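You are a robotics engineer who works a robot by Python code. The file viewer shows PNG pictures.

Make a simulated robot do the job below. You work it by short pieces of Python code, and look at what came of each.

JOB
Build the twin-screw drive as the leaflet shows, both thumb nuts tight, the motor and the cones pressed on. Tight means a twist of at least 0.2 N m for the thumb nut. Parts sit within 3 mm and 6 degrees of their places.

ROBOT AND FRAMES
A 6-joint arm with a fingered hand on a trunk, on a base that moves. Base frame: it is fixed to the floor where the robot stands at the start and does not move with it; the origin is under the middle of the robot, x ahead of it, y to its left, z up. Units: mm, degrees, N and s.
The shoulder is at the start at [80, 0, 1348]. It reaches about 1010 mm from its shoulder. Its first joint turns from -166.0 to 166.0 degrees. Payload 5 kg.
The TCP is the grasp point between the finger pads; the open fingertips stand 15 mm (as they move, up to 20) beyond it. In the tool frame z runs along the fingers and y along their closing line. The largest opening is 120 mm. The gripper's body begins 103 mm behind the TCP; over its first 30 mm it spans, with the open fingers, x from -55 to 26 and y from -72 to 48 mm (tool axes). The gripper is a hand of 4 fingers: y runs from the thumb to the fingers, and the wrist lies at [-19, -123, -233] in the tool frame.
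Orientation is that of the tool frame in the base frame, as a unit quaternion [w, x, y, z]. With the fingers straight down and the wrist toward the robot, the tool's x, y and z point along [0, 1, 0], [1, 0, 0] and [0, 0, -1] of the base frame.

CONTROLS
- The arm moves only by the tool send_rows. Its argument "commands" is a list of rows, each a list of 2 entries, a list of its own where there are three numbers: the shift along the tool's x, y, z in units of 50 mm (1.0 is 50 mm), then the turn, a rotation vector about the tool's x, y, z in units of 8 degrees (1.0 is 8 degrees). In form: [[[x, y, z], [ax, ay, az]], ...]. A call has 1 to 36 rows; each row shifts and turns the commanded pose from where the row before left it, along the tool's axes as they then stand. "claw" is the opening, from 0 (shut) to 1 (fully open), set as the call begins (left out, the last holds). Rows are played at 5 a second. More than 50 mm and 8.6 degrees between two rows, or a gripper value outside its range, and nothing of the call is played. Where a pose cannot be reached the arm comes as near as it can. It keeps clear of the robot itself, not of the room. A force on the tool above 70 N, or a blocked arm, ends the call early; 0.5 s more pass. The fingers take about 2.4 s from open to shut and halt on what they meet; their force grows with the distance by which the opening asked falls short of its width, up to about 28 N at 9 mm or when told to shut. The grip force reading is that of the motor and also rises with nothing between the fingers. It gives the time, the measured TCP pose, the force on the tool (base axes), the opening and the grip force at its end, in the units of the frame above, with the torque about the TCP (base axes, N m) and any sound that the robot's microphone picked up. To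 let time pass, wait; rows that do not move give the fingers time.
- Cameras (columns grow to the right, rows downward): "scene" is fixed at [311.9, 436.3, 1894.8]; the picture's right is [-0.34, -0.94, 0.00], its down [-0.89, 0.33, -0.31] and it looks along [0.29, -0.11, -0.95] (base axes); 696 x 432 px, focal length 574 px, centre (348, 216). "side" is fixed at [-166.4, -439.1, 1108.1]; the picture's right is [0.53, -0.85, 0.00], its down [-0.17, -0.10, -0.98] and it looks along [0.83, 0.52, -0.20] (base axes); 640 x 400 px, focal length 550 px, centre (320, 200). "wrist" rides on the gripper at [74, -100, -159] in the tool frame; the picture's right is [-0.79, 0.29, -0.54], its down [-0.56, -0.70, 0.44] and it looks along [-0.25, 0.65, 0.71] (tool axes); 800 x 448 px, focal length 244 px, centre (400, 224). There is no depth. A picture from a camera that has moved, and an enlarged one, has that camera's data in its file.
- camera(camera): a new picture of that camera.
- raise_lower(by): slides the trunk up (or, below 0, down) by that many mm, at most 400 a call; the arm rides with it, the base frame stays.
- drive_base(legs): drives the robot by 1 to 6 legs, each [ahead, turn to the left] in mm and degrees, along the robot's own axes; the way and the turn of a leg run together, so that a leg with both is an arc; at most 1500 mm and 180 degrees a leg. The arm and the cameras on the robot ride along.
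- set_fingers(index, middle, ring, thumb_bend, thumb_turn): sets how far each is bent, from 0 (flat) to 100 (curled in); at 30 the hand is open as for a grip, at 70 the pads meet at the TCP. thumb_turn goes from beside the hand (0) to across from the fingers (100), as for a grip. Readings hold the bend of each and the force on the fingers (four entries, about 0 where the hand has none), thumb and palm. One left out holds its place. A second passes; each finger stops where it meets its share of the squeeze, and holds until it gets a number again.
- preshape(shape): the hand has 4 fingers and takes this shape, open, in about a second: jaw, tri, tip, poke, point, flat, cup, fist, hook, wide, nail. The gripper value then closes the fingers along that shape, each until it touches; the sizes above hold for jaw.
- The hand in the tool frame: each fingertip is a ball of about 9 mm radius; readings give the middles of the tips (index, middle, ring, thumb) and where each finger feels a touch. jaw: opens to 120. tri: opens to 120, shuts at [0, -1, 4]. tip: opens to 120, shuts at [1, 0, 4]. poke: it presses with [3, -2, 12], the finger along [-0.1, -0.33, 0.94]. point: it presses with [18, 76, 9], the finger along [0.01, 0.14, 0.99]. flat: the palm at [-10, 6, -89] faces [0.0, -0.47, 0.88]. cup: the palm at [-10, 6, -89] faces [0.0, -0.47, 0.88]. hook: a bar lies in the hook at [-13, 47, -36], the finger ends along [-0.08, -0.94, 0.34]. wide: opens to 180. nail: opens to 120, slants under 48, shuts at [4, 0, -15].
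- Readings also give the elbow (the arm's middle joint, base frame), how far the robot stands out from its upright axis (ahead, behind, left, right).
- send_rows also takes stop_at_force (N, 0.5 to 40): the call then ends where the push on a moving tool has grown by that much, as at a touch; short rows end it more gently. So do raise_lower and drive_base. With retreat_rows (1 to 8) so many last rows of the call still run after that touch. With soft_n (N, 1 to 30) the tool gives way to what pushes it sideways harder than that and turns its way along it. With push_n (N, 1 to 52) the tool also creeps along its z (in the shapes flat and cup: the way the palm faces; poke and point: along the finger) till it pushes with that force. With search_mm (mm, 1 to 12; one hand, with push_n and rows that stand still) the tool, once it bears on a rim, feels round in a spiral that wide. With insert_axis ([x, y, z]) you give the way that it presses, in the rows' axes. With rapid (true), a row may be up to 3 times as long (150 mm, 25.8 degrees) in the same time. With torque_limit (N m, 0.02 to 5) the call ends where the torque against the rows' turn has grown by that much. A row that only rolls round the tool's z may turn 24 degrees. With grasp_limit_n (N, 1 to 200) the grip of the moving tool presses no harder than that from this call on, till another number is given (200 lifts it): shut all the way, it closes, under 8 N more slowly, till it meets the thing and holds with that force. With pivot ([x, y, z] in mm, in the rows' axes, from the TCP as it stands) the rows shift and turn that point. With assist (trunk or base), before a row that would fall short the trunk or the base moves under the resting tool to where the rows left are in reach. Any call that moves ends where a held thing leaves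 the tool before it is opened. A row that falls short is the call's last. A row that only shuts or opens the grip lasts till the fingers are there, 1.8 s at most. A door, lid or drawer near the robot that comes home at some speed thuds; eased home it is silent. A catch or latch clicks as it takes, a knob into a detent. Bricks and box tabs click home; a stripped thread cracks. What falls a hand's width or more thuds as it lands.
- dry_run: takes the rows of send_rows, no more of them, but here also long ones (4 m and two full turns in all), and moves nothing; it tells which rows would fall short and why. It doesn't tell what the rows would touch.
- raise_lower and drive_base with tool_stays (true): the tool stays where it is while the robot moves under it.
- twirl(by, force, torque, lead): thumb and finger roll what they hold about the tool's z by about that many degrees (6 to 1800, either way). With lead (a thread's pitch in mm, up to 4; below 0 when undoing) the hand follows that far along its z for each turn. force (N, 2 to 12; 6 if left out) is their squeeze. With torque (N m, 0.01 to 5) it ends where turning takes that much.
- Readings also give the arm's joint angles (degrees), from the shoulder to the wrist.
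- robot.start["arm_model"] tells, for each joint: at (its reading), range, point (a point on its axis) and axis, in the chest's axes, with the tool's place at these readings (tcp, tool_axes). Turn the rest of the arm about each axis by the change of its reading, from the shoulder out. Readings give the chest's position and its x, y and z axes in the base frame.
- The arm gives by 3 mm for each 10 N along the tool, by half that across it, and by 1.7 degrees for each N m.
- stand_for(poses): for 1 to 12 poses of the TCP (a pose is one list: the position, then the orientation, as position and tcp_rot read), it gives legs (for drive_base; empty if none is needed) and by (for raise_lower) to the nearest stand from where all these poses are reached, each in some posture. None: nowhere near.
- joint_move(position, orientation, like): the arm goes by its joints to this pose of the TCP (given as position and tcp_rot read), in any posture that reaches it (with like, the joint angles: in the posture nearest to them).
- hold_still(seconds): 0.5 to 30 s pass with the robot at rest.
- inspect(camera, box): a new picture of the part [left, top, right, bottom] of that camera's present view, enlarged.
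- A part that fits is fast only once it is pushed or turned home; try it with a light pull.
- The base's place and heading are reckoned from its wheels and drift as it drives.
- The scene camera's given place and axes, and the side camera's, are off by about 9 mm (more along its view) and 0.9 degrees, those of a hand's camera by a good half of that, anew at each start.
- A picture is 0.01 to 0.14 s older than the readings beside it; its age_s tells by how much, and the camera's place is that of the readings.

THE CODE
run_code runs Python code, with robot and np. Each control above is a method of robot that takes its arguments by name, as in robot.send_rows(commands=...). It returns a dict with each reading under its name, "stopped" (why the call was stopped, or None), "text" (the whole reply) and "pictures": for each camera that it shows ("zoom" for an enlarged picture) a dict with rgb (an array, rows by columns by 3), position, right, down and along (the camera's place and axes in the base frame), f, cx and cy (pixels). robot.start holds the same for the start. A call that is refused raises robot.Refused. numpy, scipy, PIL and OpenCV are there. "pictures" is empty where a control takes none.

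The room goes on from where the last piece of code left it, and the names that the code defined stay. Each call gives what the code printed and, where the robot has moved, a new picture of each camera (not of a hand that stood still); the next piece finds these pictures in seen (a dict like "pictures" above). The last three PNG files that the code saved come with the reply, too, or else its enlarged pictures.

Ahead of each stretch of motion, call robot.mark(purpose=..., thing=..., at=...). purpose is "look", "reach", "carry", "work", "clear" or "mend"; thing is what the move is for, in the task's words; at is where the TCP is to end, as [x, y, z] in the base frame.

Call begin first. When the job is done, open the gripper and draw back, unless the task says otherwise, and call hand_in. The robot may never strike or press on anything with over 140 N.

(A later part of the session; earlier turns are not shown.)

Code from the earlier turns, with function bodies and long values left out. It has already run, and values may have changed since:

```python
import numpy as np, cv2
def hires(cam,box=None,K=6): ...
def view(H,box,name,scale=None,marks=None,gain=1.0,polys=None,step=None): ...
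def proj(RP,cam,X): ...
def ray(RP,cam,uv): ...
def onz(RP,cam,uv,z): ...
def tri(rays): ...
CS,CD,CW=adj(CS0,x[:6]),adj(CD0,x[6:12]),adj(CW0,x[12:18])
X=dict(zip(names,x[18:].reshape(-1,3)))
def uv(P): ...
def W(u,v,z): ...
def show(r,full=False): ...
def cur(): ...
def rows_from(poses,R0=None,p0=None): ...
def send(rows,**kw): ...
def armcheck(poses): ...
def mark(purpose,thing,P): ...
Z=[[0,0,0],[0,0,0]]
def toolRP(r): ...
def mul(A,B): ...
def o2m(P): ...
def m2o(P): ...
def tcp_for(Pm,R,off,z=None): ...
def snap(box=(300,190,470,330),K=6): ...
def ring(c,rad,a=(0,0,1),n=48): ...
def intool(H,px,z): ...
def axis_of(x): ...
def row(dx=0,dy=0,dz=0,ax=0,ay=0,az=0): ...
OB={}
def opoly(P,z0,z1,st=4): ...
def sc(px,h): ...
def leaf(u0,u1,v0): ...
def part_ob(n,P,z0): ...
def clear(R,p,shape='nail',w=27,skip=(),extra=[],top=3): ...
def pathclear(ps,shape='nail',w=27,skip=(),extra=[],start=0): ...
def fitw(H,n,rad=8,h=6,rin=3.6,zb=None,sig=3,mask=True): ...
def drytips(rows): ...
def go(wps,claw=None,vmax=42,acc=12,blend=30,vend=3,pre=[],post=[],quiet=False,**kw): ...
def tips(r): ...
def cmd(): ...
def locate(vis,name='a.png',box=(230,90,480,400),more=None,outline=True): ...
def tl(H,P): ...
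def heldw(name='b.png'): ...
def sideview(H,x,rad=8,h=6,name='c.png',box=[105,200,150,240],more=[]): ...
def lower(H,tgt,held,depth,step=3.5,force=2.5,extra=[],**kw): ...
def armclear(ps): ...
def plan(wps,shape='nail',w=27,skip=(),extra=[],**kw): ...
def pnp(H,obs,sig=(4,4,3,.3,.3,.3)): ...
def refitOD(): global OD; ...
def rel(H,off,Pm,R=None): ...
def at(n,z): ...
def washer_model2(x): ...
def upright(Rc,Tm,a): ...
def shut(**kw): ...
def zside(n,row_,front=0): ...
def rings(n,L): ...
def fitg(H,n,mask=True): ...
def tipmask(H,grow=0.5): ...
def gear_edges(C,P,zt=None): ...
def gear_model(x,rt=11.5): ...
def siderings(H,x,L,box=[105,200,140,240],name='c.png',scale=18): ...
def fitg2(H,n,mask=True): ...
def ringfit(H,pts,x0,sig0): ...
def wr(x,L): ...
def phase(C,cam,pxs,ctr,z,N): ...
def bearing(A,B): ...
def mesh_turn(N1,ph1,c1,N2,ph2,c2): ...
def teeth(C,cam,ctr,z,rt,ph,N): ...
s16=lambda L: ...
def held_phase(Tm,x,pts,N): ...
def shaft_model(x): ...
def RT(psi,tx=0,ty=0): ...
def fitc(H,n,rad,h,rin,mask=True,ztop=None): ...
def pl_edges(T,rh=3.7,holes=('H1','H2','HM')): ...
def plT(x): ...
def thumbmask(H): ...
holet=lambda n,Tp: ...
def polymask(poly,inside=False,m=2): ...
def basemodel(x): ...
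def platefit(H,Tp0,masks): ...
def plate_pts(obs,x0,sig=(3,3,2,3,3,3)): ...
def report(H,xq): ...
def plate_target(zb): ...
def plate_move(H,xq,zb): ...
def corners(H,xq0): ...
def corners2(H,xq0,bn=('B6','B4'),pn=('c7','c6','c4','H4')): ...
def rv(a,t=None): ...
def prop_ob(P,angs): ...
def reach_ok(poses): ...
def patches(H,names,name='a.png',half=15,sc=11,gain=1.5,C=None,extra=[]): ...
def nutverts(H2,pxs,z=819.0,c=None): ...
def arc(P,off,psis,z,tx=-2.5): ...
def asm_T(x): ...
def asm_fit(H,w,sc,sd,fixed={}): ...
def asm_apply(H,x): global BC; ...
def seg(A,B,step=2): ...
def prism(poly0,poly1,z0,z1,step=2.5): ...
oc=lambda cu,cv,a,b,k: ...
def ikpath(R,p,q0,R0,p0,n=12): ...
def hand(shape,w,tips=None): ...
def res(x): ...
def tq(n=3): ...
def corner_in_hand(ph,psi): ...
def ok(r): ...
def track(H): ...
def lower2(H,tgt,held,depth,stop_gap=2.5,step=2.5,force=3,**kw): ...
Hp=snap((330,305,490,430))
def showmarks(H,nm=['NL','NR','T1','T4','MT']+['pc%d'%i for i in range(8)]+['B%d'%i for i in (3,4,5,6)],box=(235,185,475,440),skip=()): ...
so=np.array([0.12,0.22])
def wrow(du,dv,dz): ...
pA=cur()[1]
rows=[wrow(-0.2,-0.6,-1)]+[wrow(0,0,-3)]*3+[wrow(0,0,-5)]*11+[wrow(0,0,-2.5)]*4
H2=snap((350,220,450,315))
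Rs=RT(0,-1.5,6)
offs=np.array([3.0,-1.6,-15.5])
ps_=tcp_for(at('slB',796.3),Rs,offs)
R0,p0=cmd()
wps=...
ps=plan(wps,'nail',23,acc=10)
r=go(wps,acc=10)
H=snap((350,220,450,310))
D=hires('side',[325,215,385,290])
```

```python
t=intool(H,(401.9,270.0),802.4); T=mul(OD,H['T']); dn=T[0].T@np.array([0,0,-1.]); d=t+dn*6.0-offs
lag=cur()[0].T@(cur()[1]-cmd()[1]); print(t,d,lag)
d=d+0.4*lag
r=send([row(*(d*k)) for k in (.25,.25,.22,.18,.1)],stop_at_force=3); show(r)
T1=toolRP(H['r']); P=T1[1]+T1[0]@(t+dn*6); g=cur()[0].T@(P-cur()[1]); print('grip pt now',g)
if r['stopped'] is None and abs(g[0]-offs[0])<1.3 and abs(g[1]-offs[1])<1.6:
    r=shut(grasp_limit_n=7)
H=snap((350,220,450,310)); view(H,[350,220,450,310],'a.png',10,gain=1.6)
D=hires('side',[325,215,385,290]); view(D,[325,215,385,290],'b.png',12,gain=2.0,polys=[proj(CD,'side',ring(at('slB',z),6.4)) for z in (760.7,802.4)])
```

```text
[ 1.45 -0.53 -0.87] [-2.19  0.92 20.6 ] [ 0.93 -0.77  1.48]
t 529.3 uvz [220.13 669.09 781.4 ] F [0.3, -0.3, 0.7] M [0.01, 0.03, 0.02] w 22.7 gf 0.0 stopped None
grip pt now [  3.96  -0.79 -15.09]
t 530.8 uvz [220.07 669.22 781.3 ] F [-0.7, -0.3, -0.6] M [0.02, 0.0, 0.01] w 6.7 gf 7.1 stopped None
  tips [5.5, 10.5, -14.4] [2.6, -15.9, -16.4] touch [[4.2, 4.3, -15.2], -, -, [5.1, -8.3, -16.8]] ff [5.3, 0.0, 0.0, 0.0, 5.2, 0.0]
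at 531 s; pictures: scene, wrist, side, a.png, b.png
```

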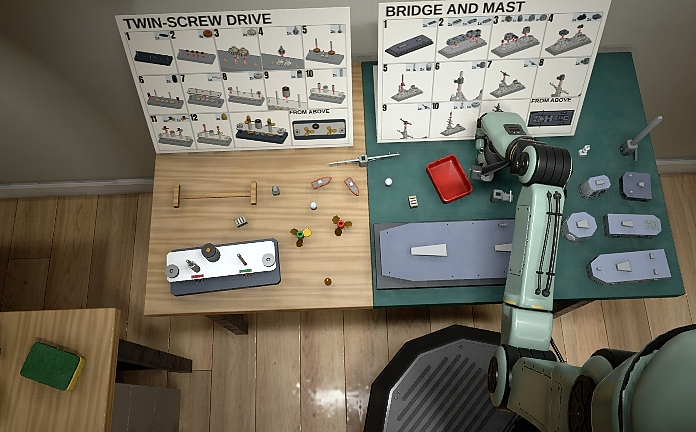

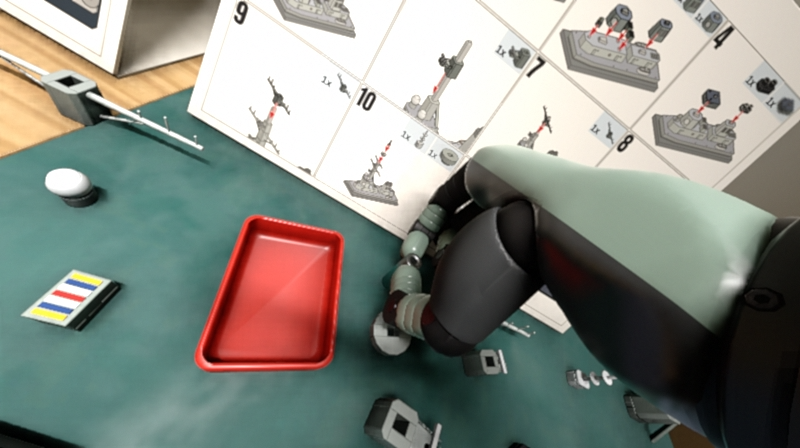

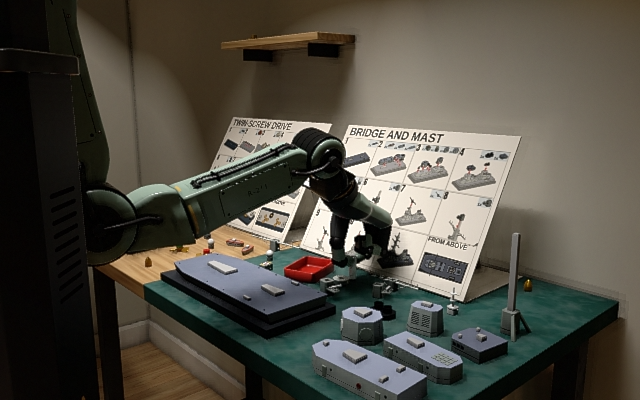

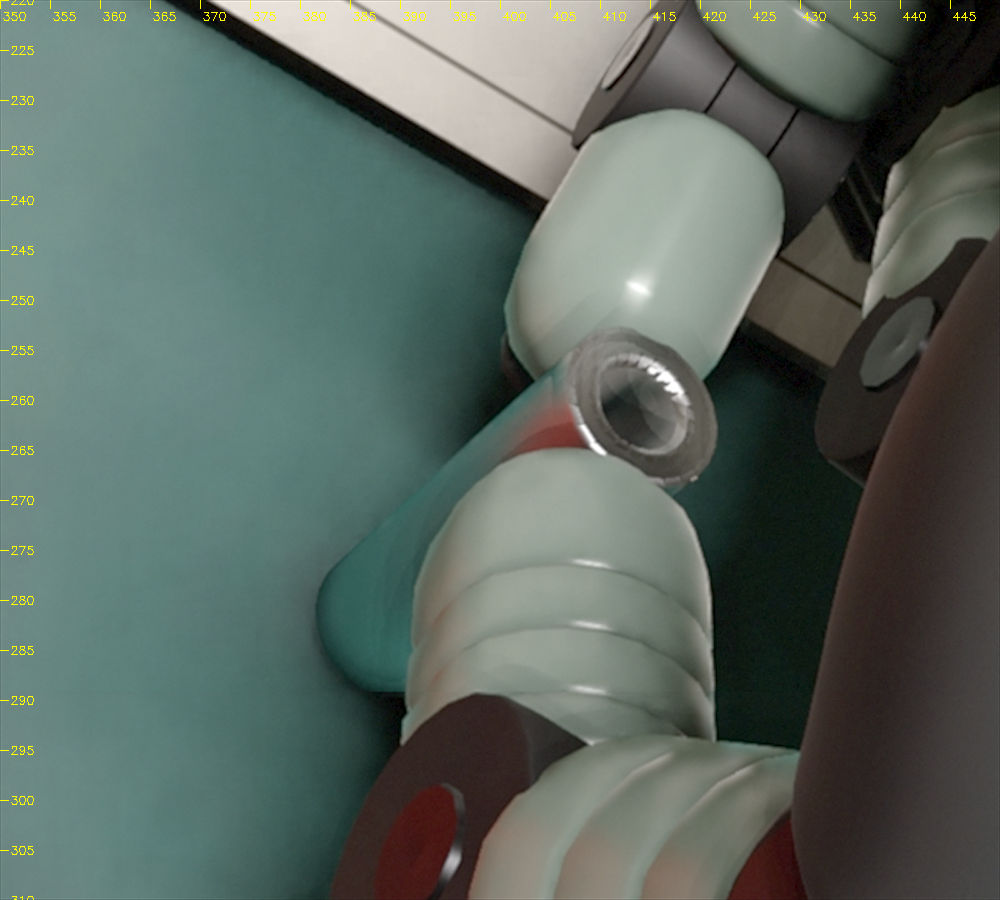

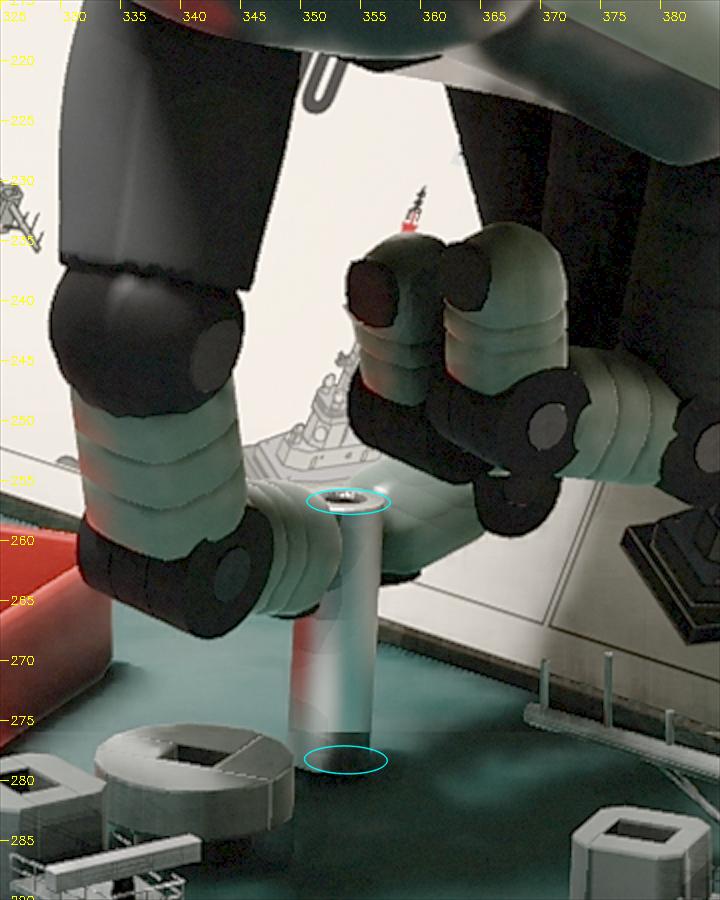

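```python
OB.pop('slB',None)
R0,p0=cmd(); Rs2=RT(0,-5,4.5); dns=Rs2.T@np.array([0,0,-1.]); bots=np.array([3.3,-2.0,-16.0])+dns*35.5
ex=[(bots-dns*36,bots-dns*4,6.4)]
ph=tcp_for(at('T4',882.5),Rs2,bots)+[0,0,0.5]
wps=[(R0,p0+[0,0,60]),(Rs,m2o(W(260,640,885))),(Rs2,m2o(W(660,470,925))),(Rs2,ph+[0,0,14]),(Rs2,ph)]
ps=plan(wps,'nail',10,extra=ex,vmax=40,acc=9); print(uv(ph))
mark('carry','sleeve',ph-[0,0,76])
r=go(wps,vmax=40,acc=9); tips(r)
H=snap((200,150,480,448)); H['cmd']=cmd()
showmarks(H,box=(205,155,475,440))
view(H,[350,240,435,315],'b.png',12,gain=2.0,marks=[H['pp']['T4']])
D=hires('side',[112,168,148,208]); view(D,[112,168,148,208],'c.png',22,gain=2.0,polys=[proj(CD,'side',ring(X['T4'],3))])
```

```text
plan 21 {'margin': np.float64(13.0), 'elbow_z': 941, 'err': np.float64(0.0), 'q': array([ -23.,   15.,  109.,  -38., -100.,   57.])} 
  [(4.6, 'shB', 19, [700.0, 448.0, 903.0]), (18.4, 'leafR', 4, [220.0, 669.0, 790.0]), (21.6, 'dome', 19, [220.0, 669.0, 790.0]), (27.2, 'yard2', 6, [220.0, 669.0, 790.0])] 
  arm (158.7, 'b3', [220.0, 669.0, 790.0])
[699.53 447.74 902.52]
t 535.5 uvz [698.78 447.83 904.2 ] F [-0.2, 0.9, 0.5] M [0.01, -0.02, -0.02] w 6.8 gf 7.0 stopped None
  rows 21 err [-0.14 -0.74  1.68] [-0.12 -0.03 -0.1 ] {'margin': np.float64(13.0), 'elbow_z': 941, 'err': np.float64(0.0), 'q': array([ -23.,   15.,  109.,  -38., -100.,   57.])}
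  tips [6.1, 10.2, -14.7] [2.7, -14.8, -17.1] touch [[4.2, 4.0, -13.5], -, -, [4.0, -8.0, -15.3]] ff [6.0, 0.1, 0.1, 0.1, 5.9, 0.0]
{'NL': [218.5, 247.1], 'NR': [396.1, 321.1], 'T1': [280.5, 238.2], 'T4': [383.0, 285.0], 'MT': [320.8, 249.1], 'pc0': [238.1, 219.8], 'pc1': [401.7, 294.1], 'pc2': [404.4, 299.3], 'pc3': [397.6, 339.6], 'pc4': [392.8, 342.9], 'pc7': [229.8, 220.9], 'B3': [383.6, 363.7], 'B4': [378.0, 367.8]}
at 536 s; pictures: scene, wrist, side, a.png, b.png, c.png
```

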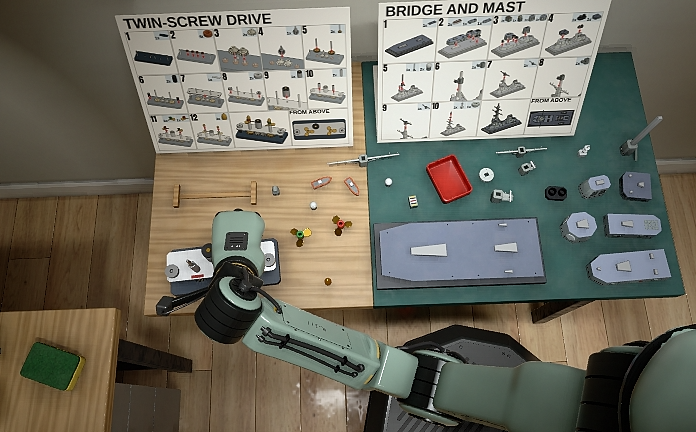

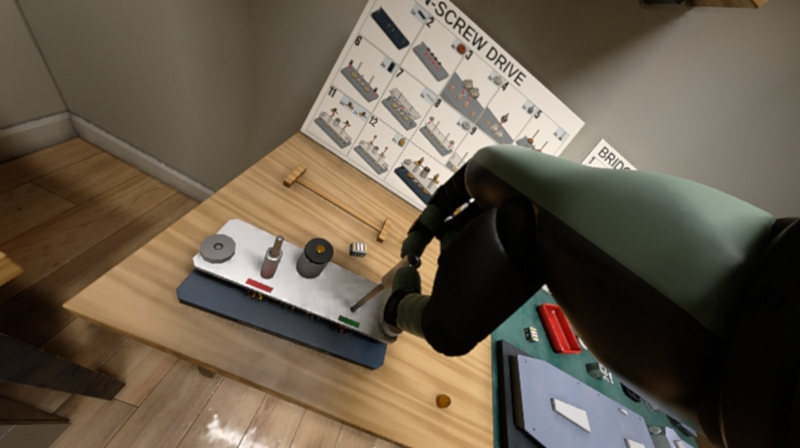

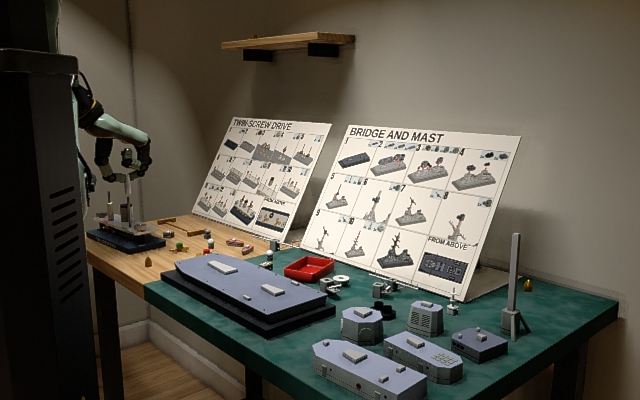

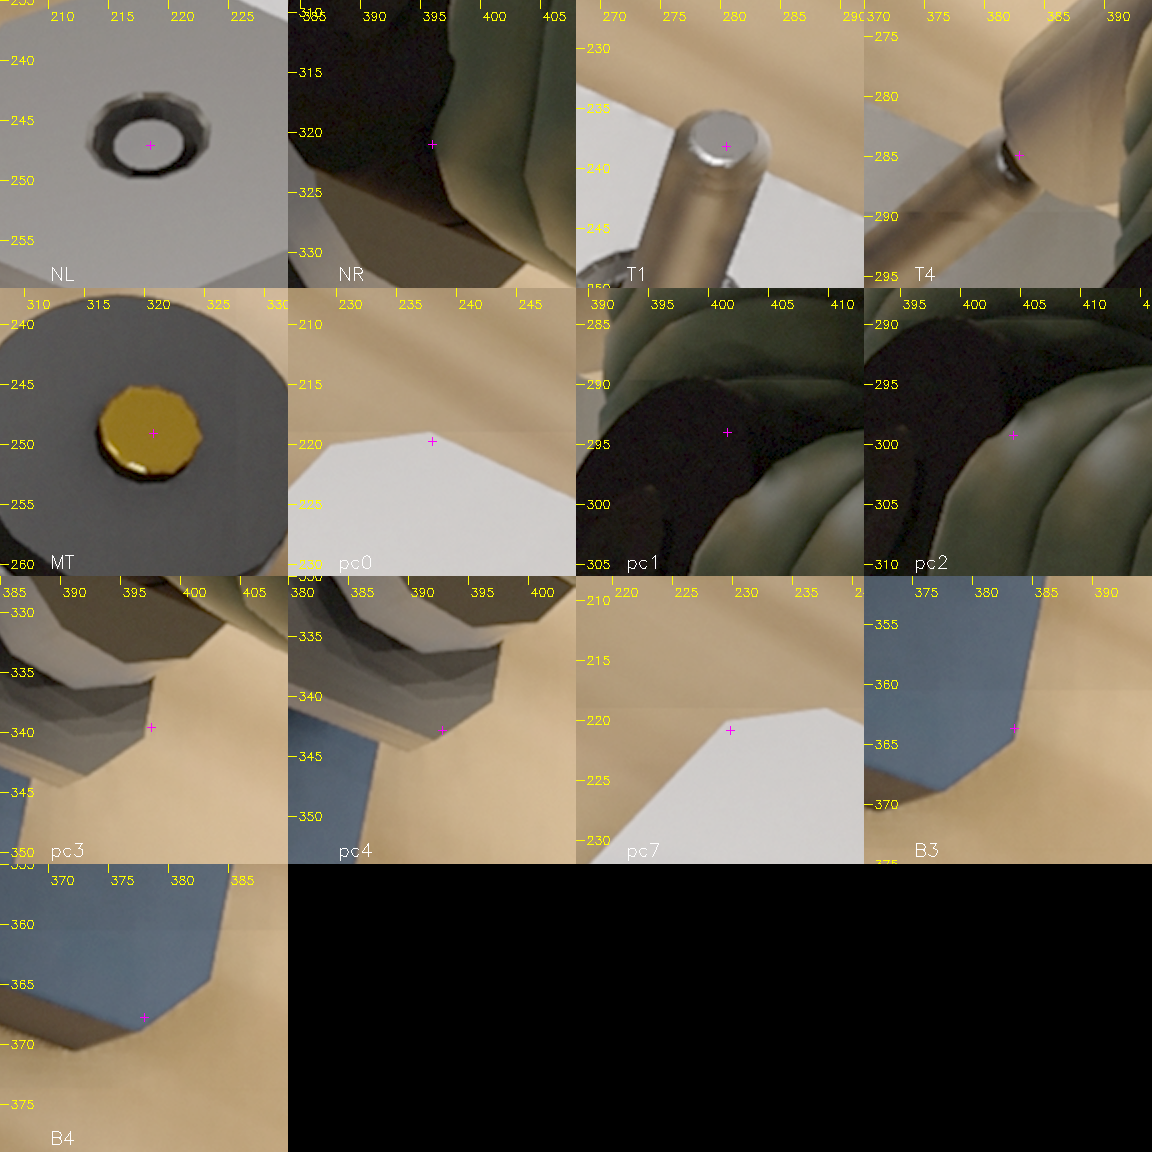

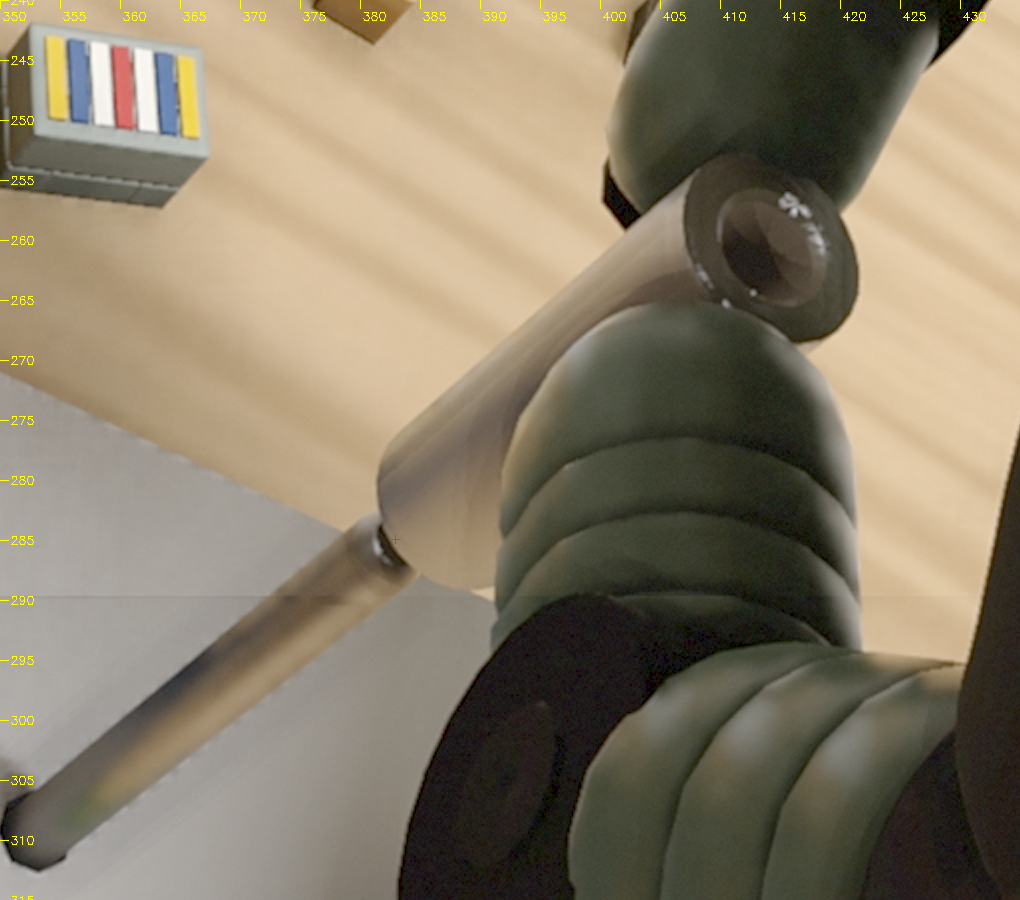

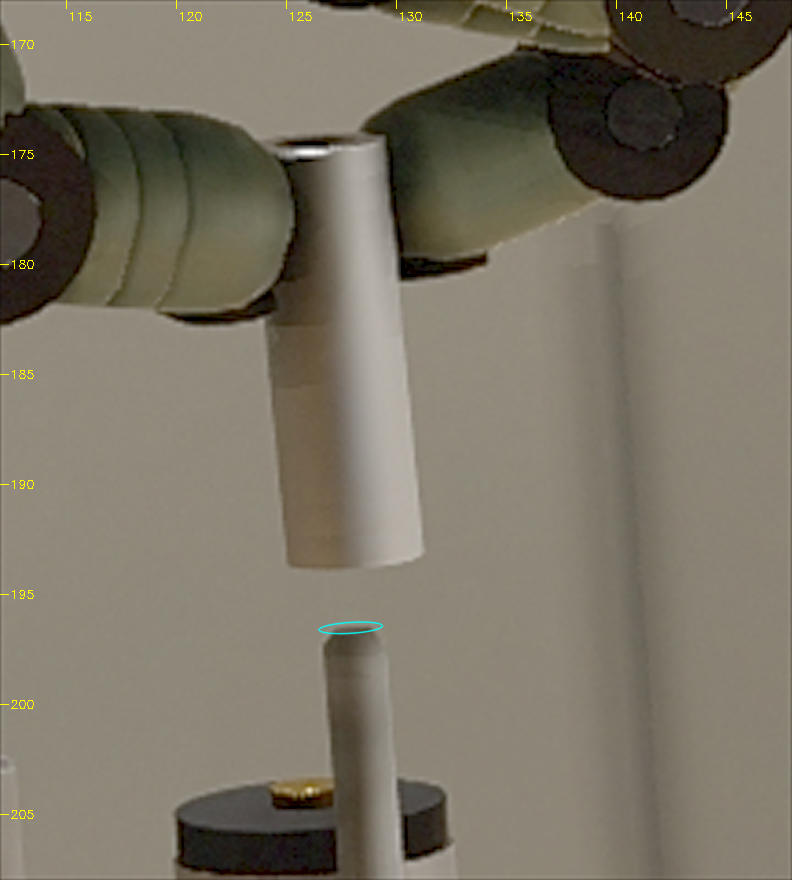

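```python
pnp(H,{'T1':(280.25,237.35),'pc0':(237.95,219.05),'pc7':(229.55,220.05),'pc3':(397.1,340.45),'pc4':(392.0,343.7),'B3':(383.6,364.7),'B4':(377.6,368.9),'T4':(382.8,285.3)})
so=np.array([0.15,0.18])
pts=[('wrist',0,42,[(414.3,260.7)],0.2),
('wrist',6.4,0,[(381.4,280.5),(382.5,277),(382.6,285.5),(386,288.4),(389.5,289.2)],0.25),
('side',0,0,[np.array([128.15,193.35])-so],0.06),('side',0,42,[np.array([126.4,174.5])-so],0.08)]
a0=-dns; x0=list(bots)+[np.degrees(np.arctan2(a0[0],-a0[2])),np.degrees(np.arctan2(a0[1],-a0[2]))]
xs=ringfit(H,pts,x0,np.array([3,3,3,5,5]))
a=axis_of(xs); T=H['Tm']; print('bottom',uv(T[1]+T[0]@xs[:3]),'top',uv(T[1]+T[0]@(xs[:3]+a*42)),'pin',uv(X['T4']),'tilt',np.degrees(np.arccos((T[0]@a)[2])),'pinch',xs[:3]+a*35.5, cur()[1]-cmd()[1])
```

```text
pnp [ 0.63 -0.44 -0.89 -0.11 -0.09  0.38] [-0.1  0.1 -0.1 -0.   0.1  0.1  0.2  0.   0.5  0.  -0.5  0.  -0.2 -0.1  0.1 -0.1]
  x [ 0.93 -5.39 18.96  4.96  4.38] sd [0.16 0.12 0.11 0.3  0.25] res [-0.2  0.3 -0.6 -0.2  0.4 -0.4 -0.5  0.4  0.   0.2 -0.8]
bottom [704.31 442.71 883.03] top [704.76 442.07 925.02] pin [705.25 442.36 875.4 ] tilt 1.0633914509318831 pinch [  3.99  -2.69 -16.3 ] [ 0.34 -0.59  1.64]
at 536 s; pictures: scene, wrist, side
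```

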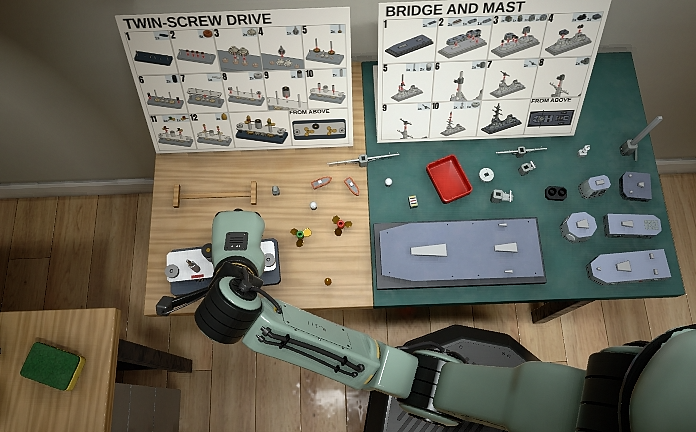

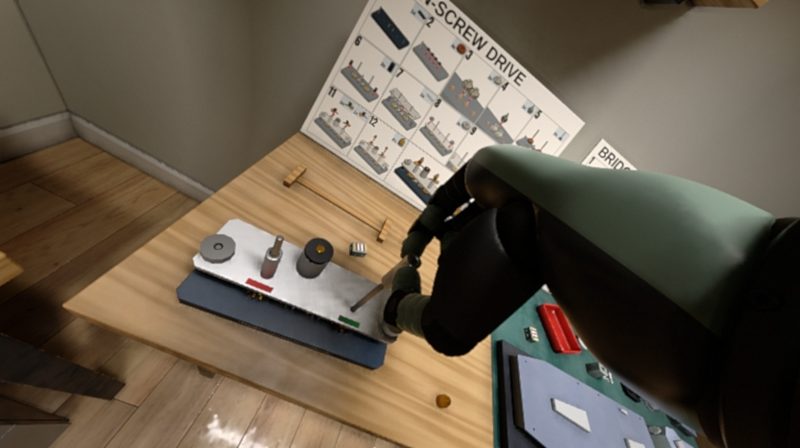

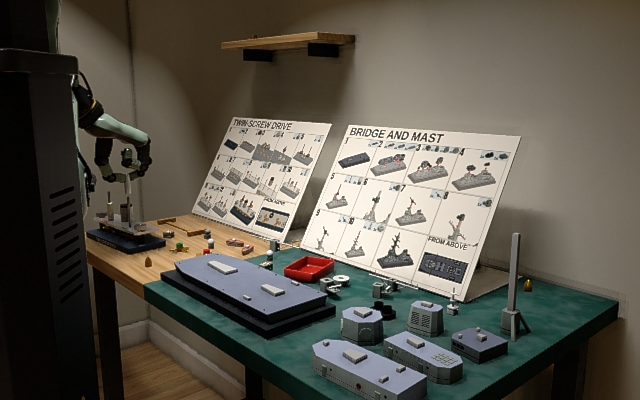

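```python
pA=cur()[1]
rows=[wrow(0.6,0,-2)]+[wrow(0,0,-3)]*4+[wrow(0,0,-5)]*11+[wrow(0,0,-2.5)]*4
r=send(rows,stop_at_force=3.5); show(r); tips(r); print('went',pA[2]-cur()[1][2],'of 76.5',uv(cur()[1])-uv(pA))
D=hires('side',[100,180,150,235]); view(D,[100,180,150,235],'c.png',16,gain=2.0,polys=[proj(CD,'side',ring(at('T4',z),6.4))+so for z in (806.5,848.5)])
H2=snap((350,220,450,315)); view(H2,[350,220,450,315],'b.png',9,gain=2.2)
```

```text
t 540.3 uvz [699.81 448.45 826.4 ] F [-0.3, 0.6, 1.5] M [0.01, -0.04, 0.03] w 6.7 gf 7.6 stopped stopped in row 20: the force on the tool changed by as much as was asked; the commanded pose now lies on the row's line, as far along as the tool got
  tips [6.1, 10.2, -14.7] [3.1, -15.0, -15.1] touch [[3.4, 4.5, -14.1], -, -, [3.8, -7.8, -16.5]] ff [6.8, 0.1, 0.1, 0.0, 6.6, 0.0]
went 77.80000000000007 of 76.5 [  1.03   0.62 -77.8 ]
at 540 s; pictures: scene, wrist, side, c.png, b.png
```

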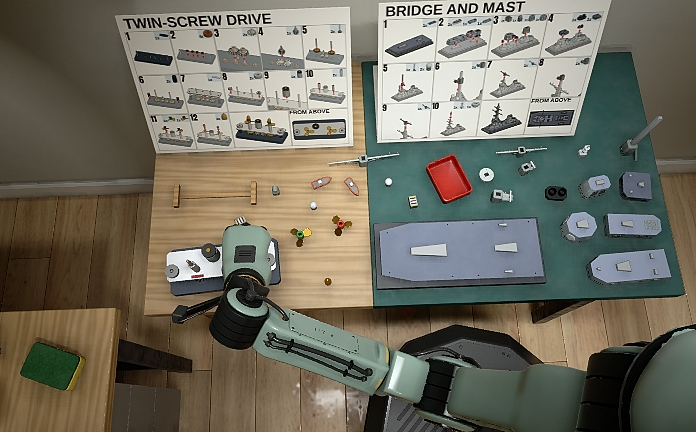

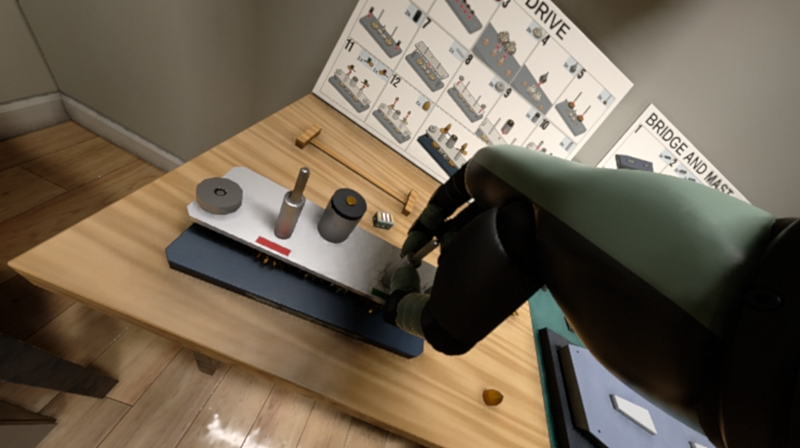

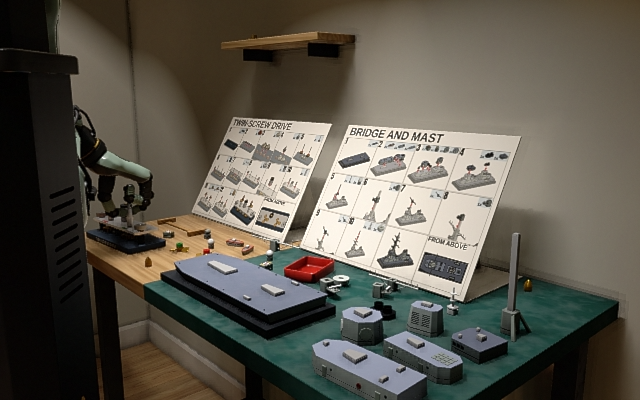

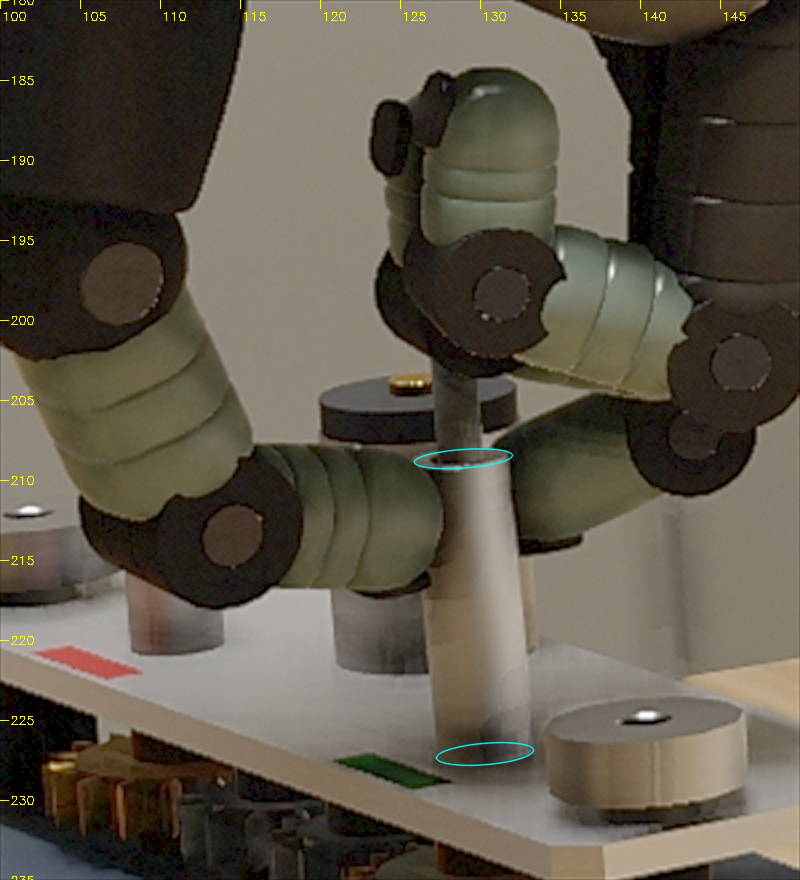

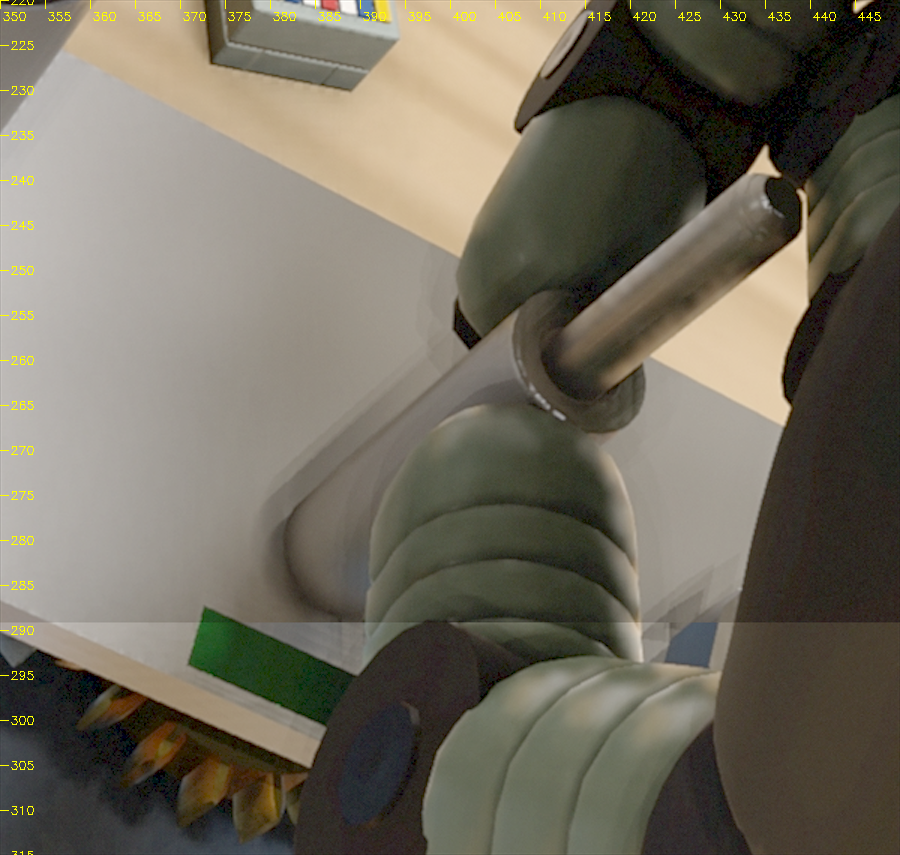

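```python
OB['slB']=part_ob('slB',X['P4'],806.5)
for n,L in (('green',[(360,316.2),(345.5,374.5),(394.8,355),(388.5,363.5)]),('red',[(449.3,360.7),(441,420.5),(475.7,415.8)])):
    for px in L:
        for z in (765.5,):
            P=onz(Hp['C'],'wrist',px,z); d=uv(P)[:2]-uv(X[n])[:2]; print(n,px,round(np.hypot(*d),1),round(np.degrees(np.arctan2(d[1],d[0])),1))
d=uv(X['P4'])-uv(X['P1']); print('row',np.degrees(np.arctan2(d[1],d[0])))
S=hires('scene',[285,210,360,252]); view(S,[285,210,360,252],'a.png',18,gain=1.4,polys=[proj(CS,'scene',ring(at(n,765.5),23)) for n in ('red','green')])
D=hires('side',[165,235,220,265]); view(D,[165,235,220,265],'b.png',24,gain=1.8,polys=[proj(CD,'side',ring(at(n,z),q)) for n in ('red','green') for q,z in ((7,778.4),(15,770.5))])
```

```text
green (360, 316.2) 24.4 38.1
green (345.5, 374.5) 23.3 -83.1
green (394.8, 355) 24.4 154.7
green (388.5, 363.5) 21.0 173.9
red (449.3, 360.7) 24.0 54.5
red (441, 420.5) 22.9 -80.6
red (475.7, 415.8) 24.9 -176.1
row 175.05349871773677
at 540 s; pictures: a.png, b.png
```

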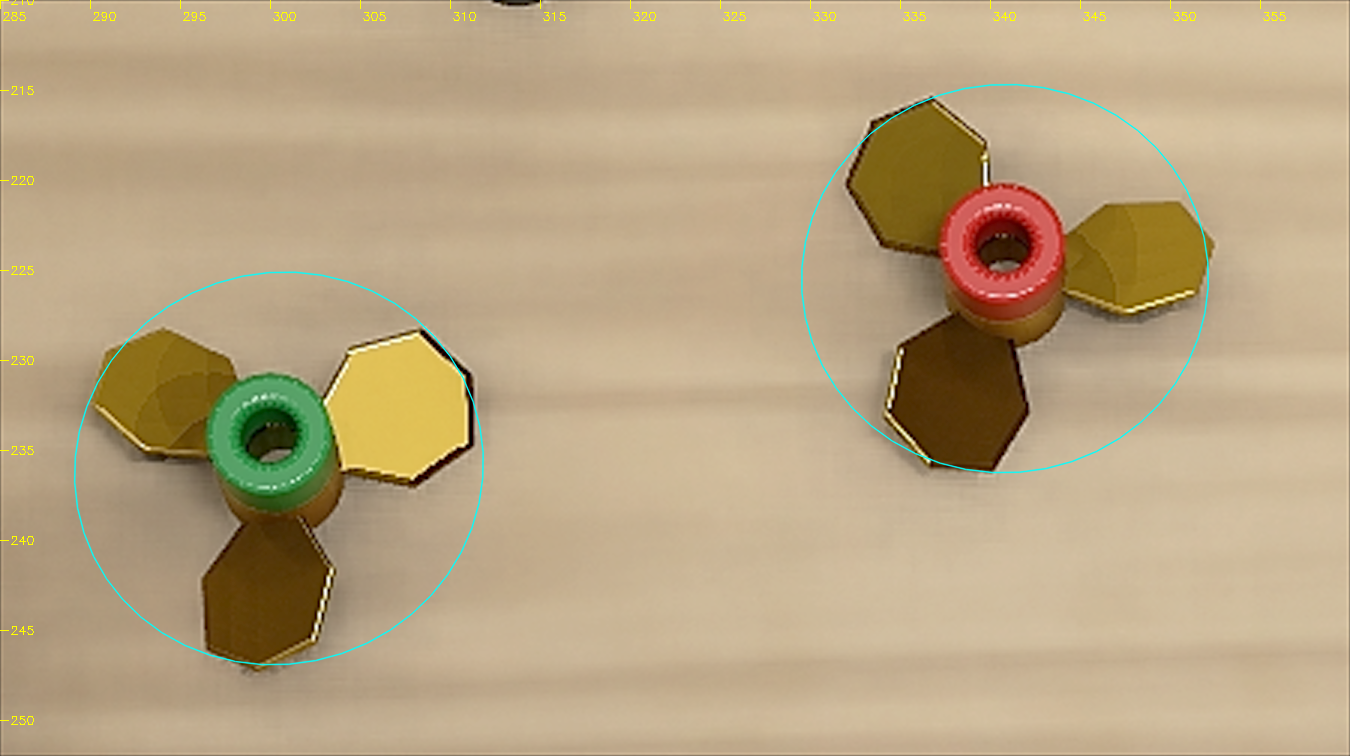

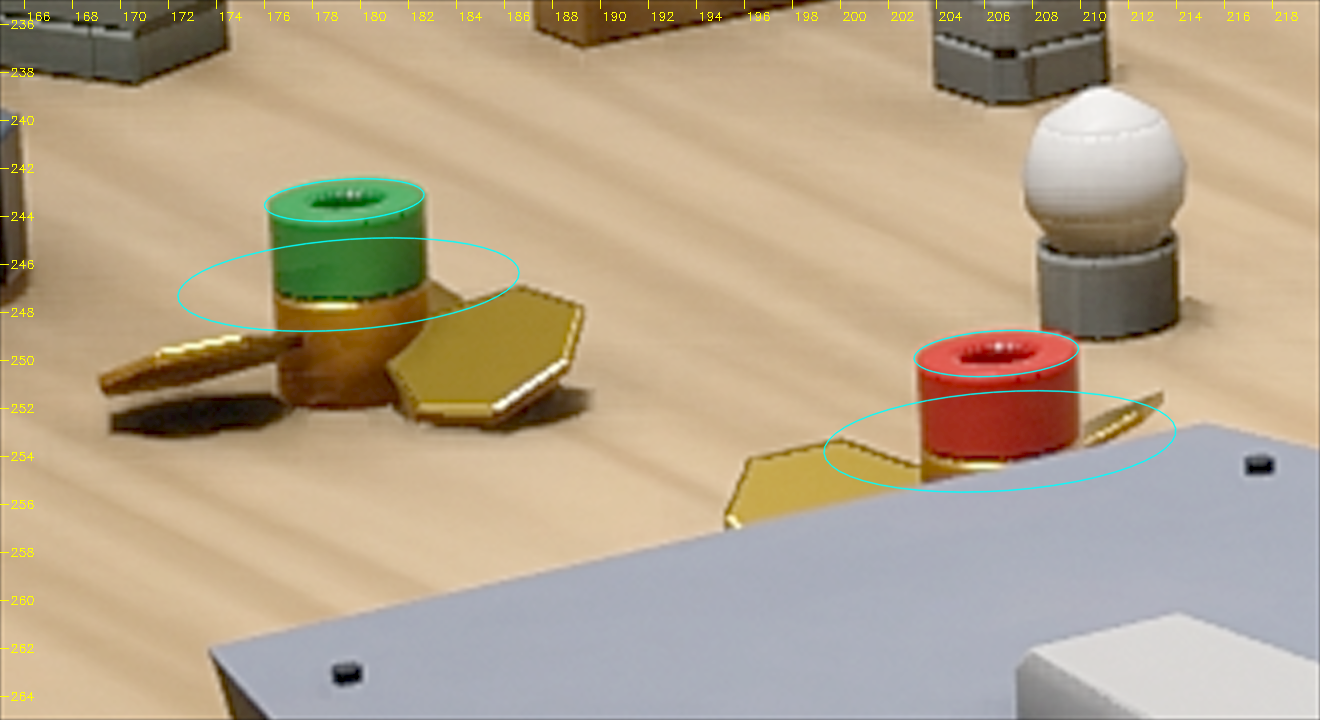

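```python
for sp,dp in (((304.3,229.4),(186.7,246.9)),((308.4,228.3),(189.3,247.8)),((311.1,230.8),(188.7,249.8)),((311.1,234.7),(185.6,251.9)),((308.1,236.8),(182.3,252.1)),((303.9,235.8),(181,250.3))):
    o=tri([ray(CS,'scene',sp),ray(CD,'side',dp)]); P=o[0] if isinstance(o,tuple) else o
    d=uv(P)-uv(at('green',760.7)); an=np.radians(156)
    print(round(d[0]*np.cos(an)+d[1]*np.sin(an),1),round(-d[0]*np.sin(an)+d[1]*np.cos(an),1),round(d[2],1), o[1] if isinstance(o,tuple) else '')
for n,L in (('green',[(294.3,231.8),(307.1,232.6),(299.7,242.8)]),('red',[(336.0,220.0),(348.2,224.2),(338.1,231.8)])):
    Q=np.array([uv(onz(CS,'scene',px,766.2))[:2] for px in L]); c=Q.mean(0); print(n,c,uv(X[n]),[round(np.degrees(np.arctan2(*(q-c)[::-1])),1) for q in Q],np.linalg.norm(Q-c,axis=1))
```

```text
12.6 -8.1 8.9 
20.9 -6.6 8.4 
23.9 -0.3 5.9 
20.6 6.3 2.6 
13.1 7.6 1.7 
6.1 2.6 3.6 
green [602.2  507.14] [601.99 506.84 778.42] [np.float64(35.5), np.float64(156.0), np.float64(-84.4)] [15.03 14.99 14.89]
red [519.87 526.21] [519.75 526.22 778.38] [np.float64(51.3), np.float64(173.1), np.float64(-66.8)] [15.01 15.3  14.74]
at 540 s; pictures: none, as the robot has not moved
```

```python
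offp=np.array([3.3,-1.6,-14.0])
for n,psi,dpsi,Pn in (('red',38,-2.5,'P1'),('red',-22,-2.5,'P1'),('green',54.5,-19.3,'P4'),('green',-5.5,-19.3,'P4')):
    for ty in (0,):
        R=RT(psi,-3.5,ty); p=tcp_for(at(n,778.4),R,offp); R2=RT(psi+dpsi,-3.5,ty); p2=tcp_for(at(Pn,866.2),R2,offp); p3=p2+[0,0,35]
        print(n,psi,clear(R,p,'nail',24,skip=(n,),top=3),armcheck([(R,p)]),'\n    ',clear(R2,p2,'nail',24,top=3),armcheck([(R2,p2),(R2,p3)]))
```

```text
red 38 [(11.7, 'radome2', 4), (25.1, 'deck', 1), (30.7, 'boat2', 11)] {'margin': np.float64(35.5), 'elbow_z': 940, 'err': np.float64(0.0), 'q': array([ 16.,  -7., 111.,   5., -65.,  -7.])} 
     [(6.9, 'shA', 0), (13.1, 'slA', 0), (26.6, 'motor', 3)] {'margin': np.float64(31.1), 'elbow_z': 974, 'err': np.float64(0.0), 'q': array([-20.,  20.,  99., -20., -84.,  28.])}
red -22 [(22.7, 'boat2', 4), (29.6, 'deck', 9), (35.8, 'green', 1)] {'margin': np.float64(24.4), 'elbow_z': 943, 'err': np.float64(0.0), 'q': array([ -4.,   1., 103., -39., -91.,  68.])} 
     [(6.7, 'shA', 0), (11.8, 'motor', 3), (13.1, 'slA', 0)] {'margin': np.float64(4.6), 'elbow_z': 1037, 'err': np.float64(0.0), 'q': array([ -28.,   36.,   73.,  -43., -110.,   85.])}
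green 54.5 [(20.3, 'radome2', 9), (27.1, 'base', 4), (30.9, 'red', 1)] {'margin': np.float64(42.1), 'elbow_z': 942, 'err': np.float64(0.0), 'q': array([  9.,  -0., 105.,  12., -66., -17.])} 
     [(6.8, 'shB', 0), (13.1, 'slB', 0), (29.3, 'motor', 3)] {'margin': np.float64(28.2), 'elbow_z': 951, 'err': np.float64(0.0), 'q': array([-15.,  10., 114., -17., -87.,  22.])}
green -5.5 [(12.3, 'radome2', 4), (25.0, 'nutA', 2), (27.6, 'base', 1)] {'margin': np.float64(30.9), 'elbow_z': 946, 'err': np.float64(0.0), 'q': array([-10.,   4., 100., -36., -84.,  61.])} 
     [(6.7, 'shB', 0), (13.1, 'slB', 0), (44.5, 'motor', 0)] {'margin': np.float64(0.3), 'elbow_z': 986, 'err': np.float64(0.0), 'q': array([ -25.,   24.,   94.,  -45., -115.,   76.])}
at 540 s; pictures: none, as the robot has not moved
```

```python
Rr=RT(38,-3.5,0); pr=tcp_for(at('red',778.4),Rr,offp)
R0,p0=cmd()
mark('clear','sleeve',p0+[0,0,50])
r=go([(R0,p0+R0@np.array([-1,0,0])+[0,0,52])],claw=24/120,pre=[Z,Z],vend=16,acc=9)
R0,p0=cmd()
wps=[(R0,p0+[0,0,12]),(RT(12,-4,3),m2o(W(650,470,890))),(Rr,m2o(W(530,525,835))),(Rr,pr+[0,0,35]),(Rr,pr+[0,0,17])]
ps=plan(wps,'nail',24,acc=10)
dr=robot.dry_run(commands=rows_from(ps+[(Rr,pr)],R0,p0))['text']; print(dr[:200])
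if dr.startswith('every row'):
    mark('reach','red propeller',pr)
    r=go(wps,acc=10); tips(r)
    H=snap((350,220,450,310)); view(H,[350,220,450,310],'a.png',10,gain=1.6,polys=[proj(H['C'],'wrist',ring(at('red',z),q)) for q,z in ((7,778.4),(7,760.7),(3.8,778.4))])
    D=hires('side',[180,215,235,265]); view(D,[180,215,235,265],'b.png',16,gain=2.0)
```

```text
t 542.8 uvz [698.54 448.74 877.5 ] F [-0.3, -0.6, 0.7] M [0.0, 0.01, 0.02] w 24.5 gf 0.2 stopped None
  rows 6 err [ 0.98 -0.76 -1.22] [-0.23 -0.07 -0.13] {'margin': np.float64(17.8), 'elbow_z': 957, 'err': np.float64(0.0), 'q': array([-23.,  13., 107., -38., -97.,  59.])}
plan 12 {'margin': np.float64(16.9), 'elbow_z': 940, 'err': np.float64(0.0), 'q': array([ 16.,  -6., 114.,   5., -67.,  -7.])} 
  [(11.6, 'red', 0, [515.0, 532.0, 782.0]), (19.6, 'shB', 0, [697.0, 448.0, 887.0]), (19.7, 'radome2', 4, [515.0, 532.0, 782.0]), (30.6, 'deck', 1, [515.0, 532.0, 782.0])] 
  arm (213.9, 'shB', [697.0, 448.0, 887.0])
every row is in reach
fingertips at the last pose, as now bent (base frame): [[679.0, 343.0, 781.0], [658.0, 319.0, 820.0], [662.0, 297.0, 830.0], [638.0, 327.0, 780.0]]
t 545.5 uvz [516.93 532.02 781.9 ] F [-0.2, 0.4, -0.6] M [0.01, 0.01, -0.02] w 24.6 gf 0.1 stopped None
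  rows 12 err [0.91 1.96 0.38] [-0.01  0.2   0.01] {'margin': np.float64(16.8), 'elbow_z': 940, 'err': np.float64(0.0), 'q': array([ 16.,  -6., 114.,   5., -67.,  -7.])}
  tips [3.6, 20.5, -14.8] [3.0, -23.5, -17.8] touch None ff [0.0, 0.1, 0.1, 0.0, 0.0, 0.1]
at 546 s; pictures: scene, wrist, side, a.png, b.png
```

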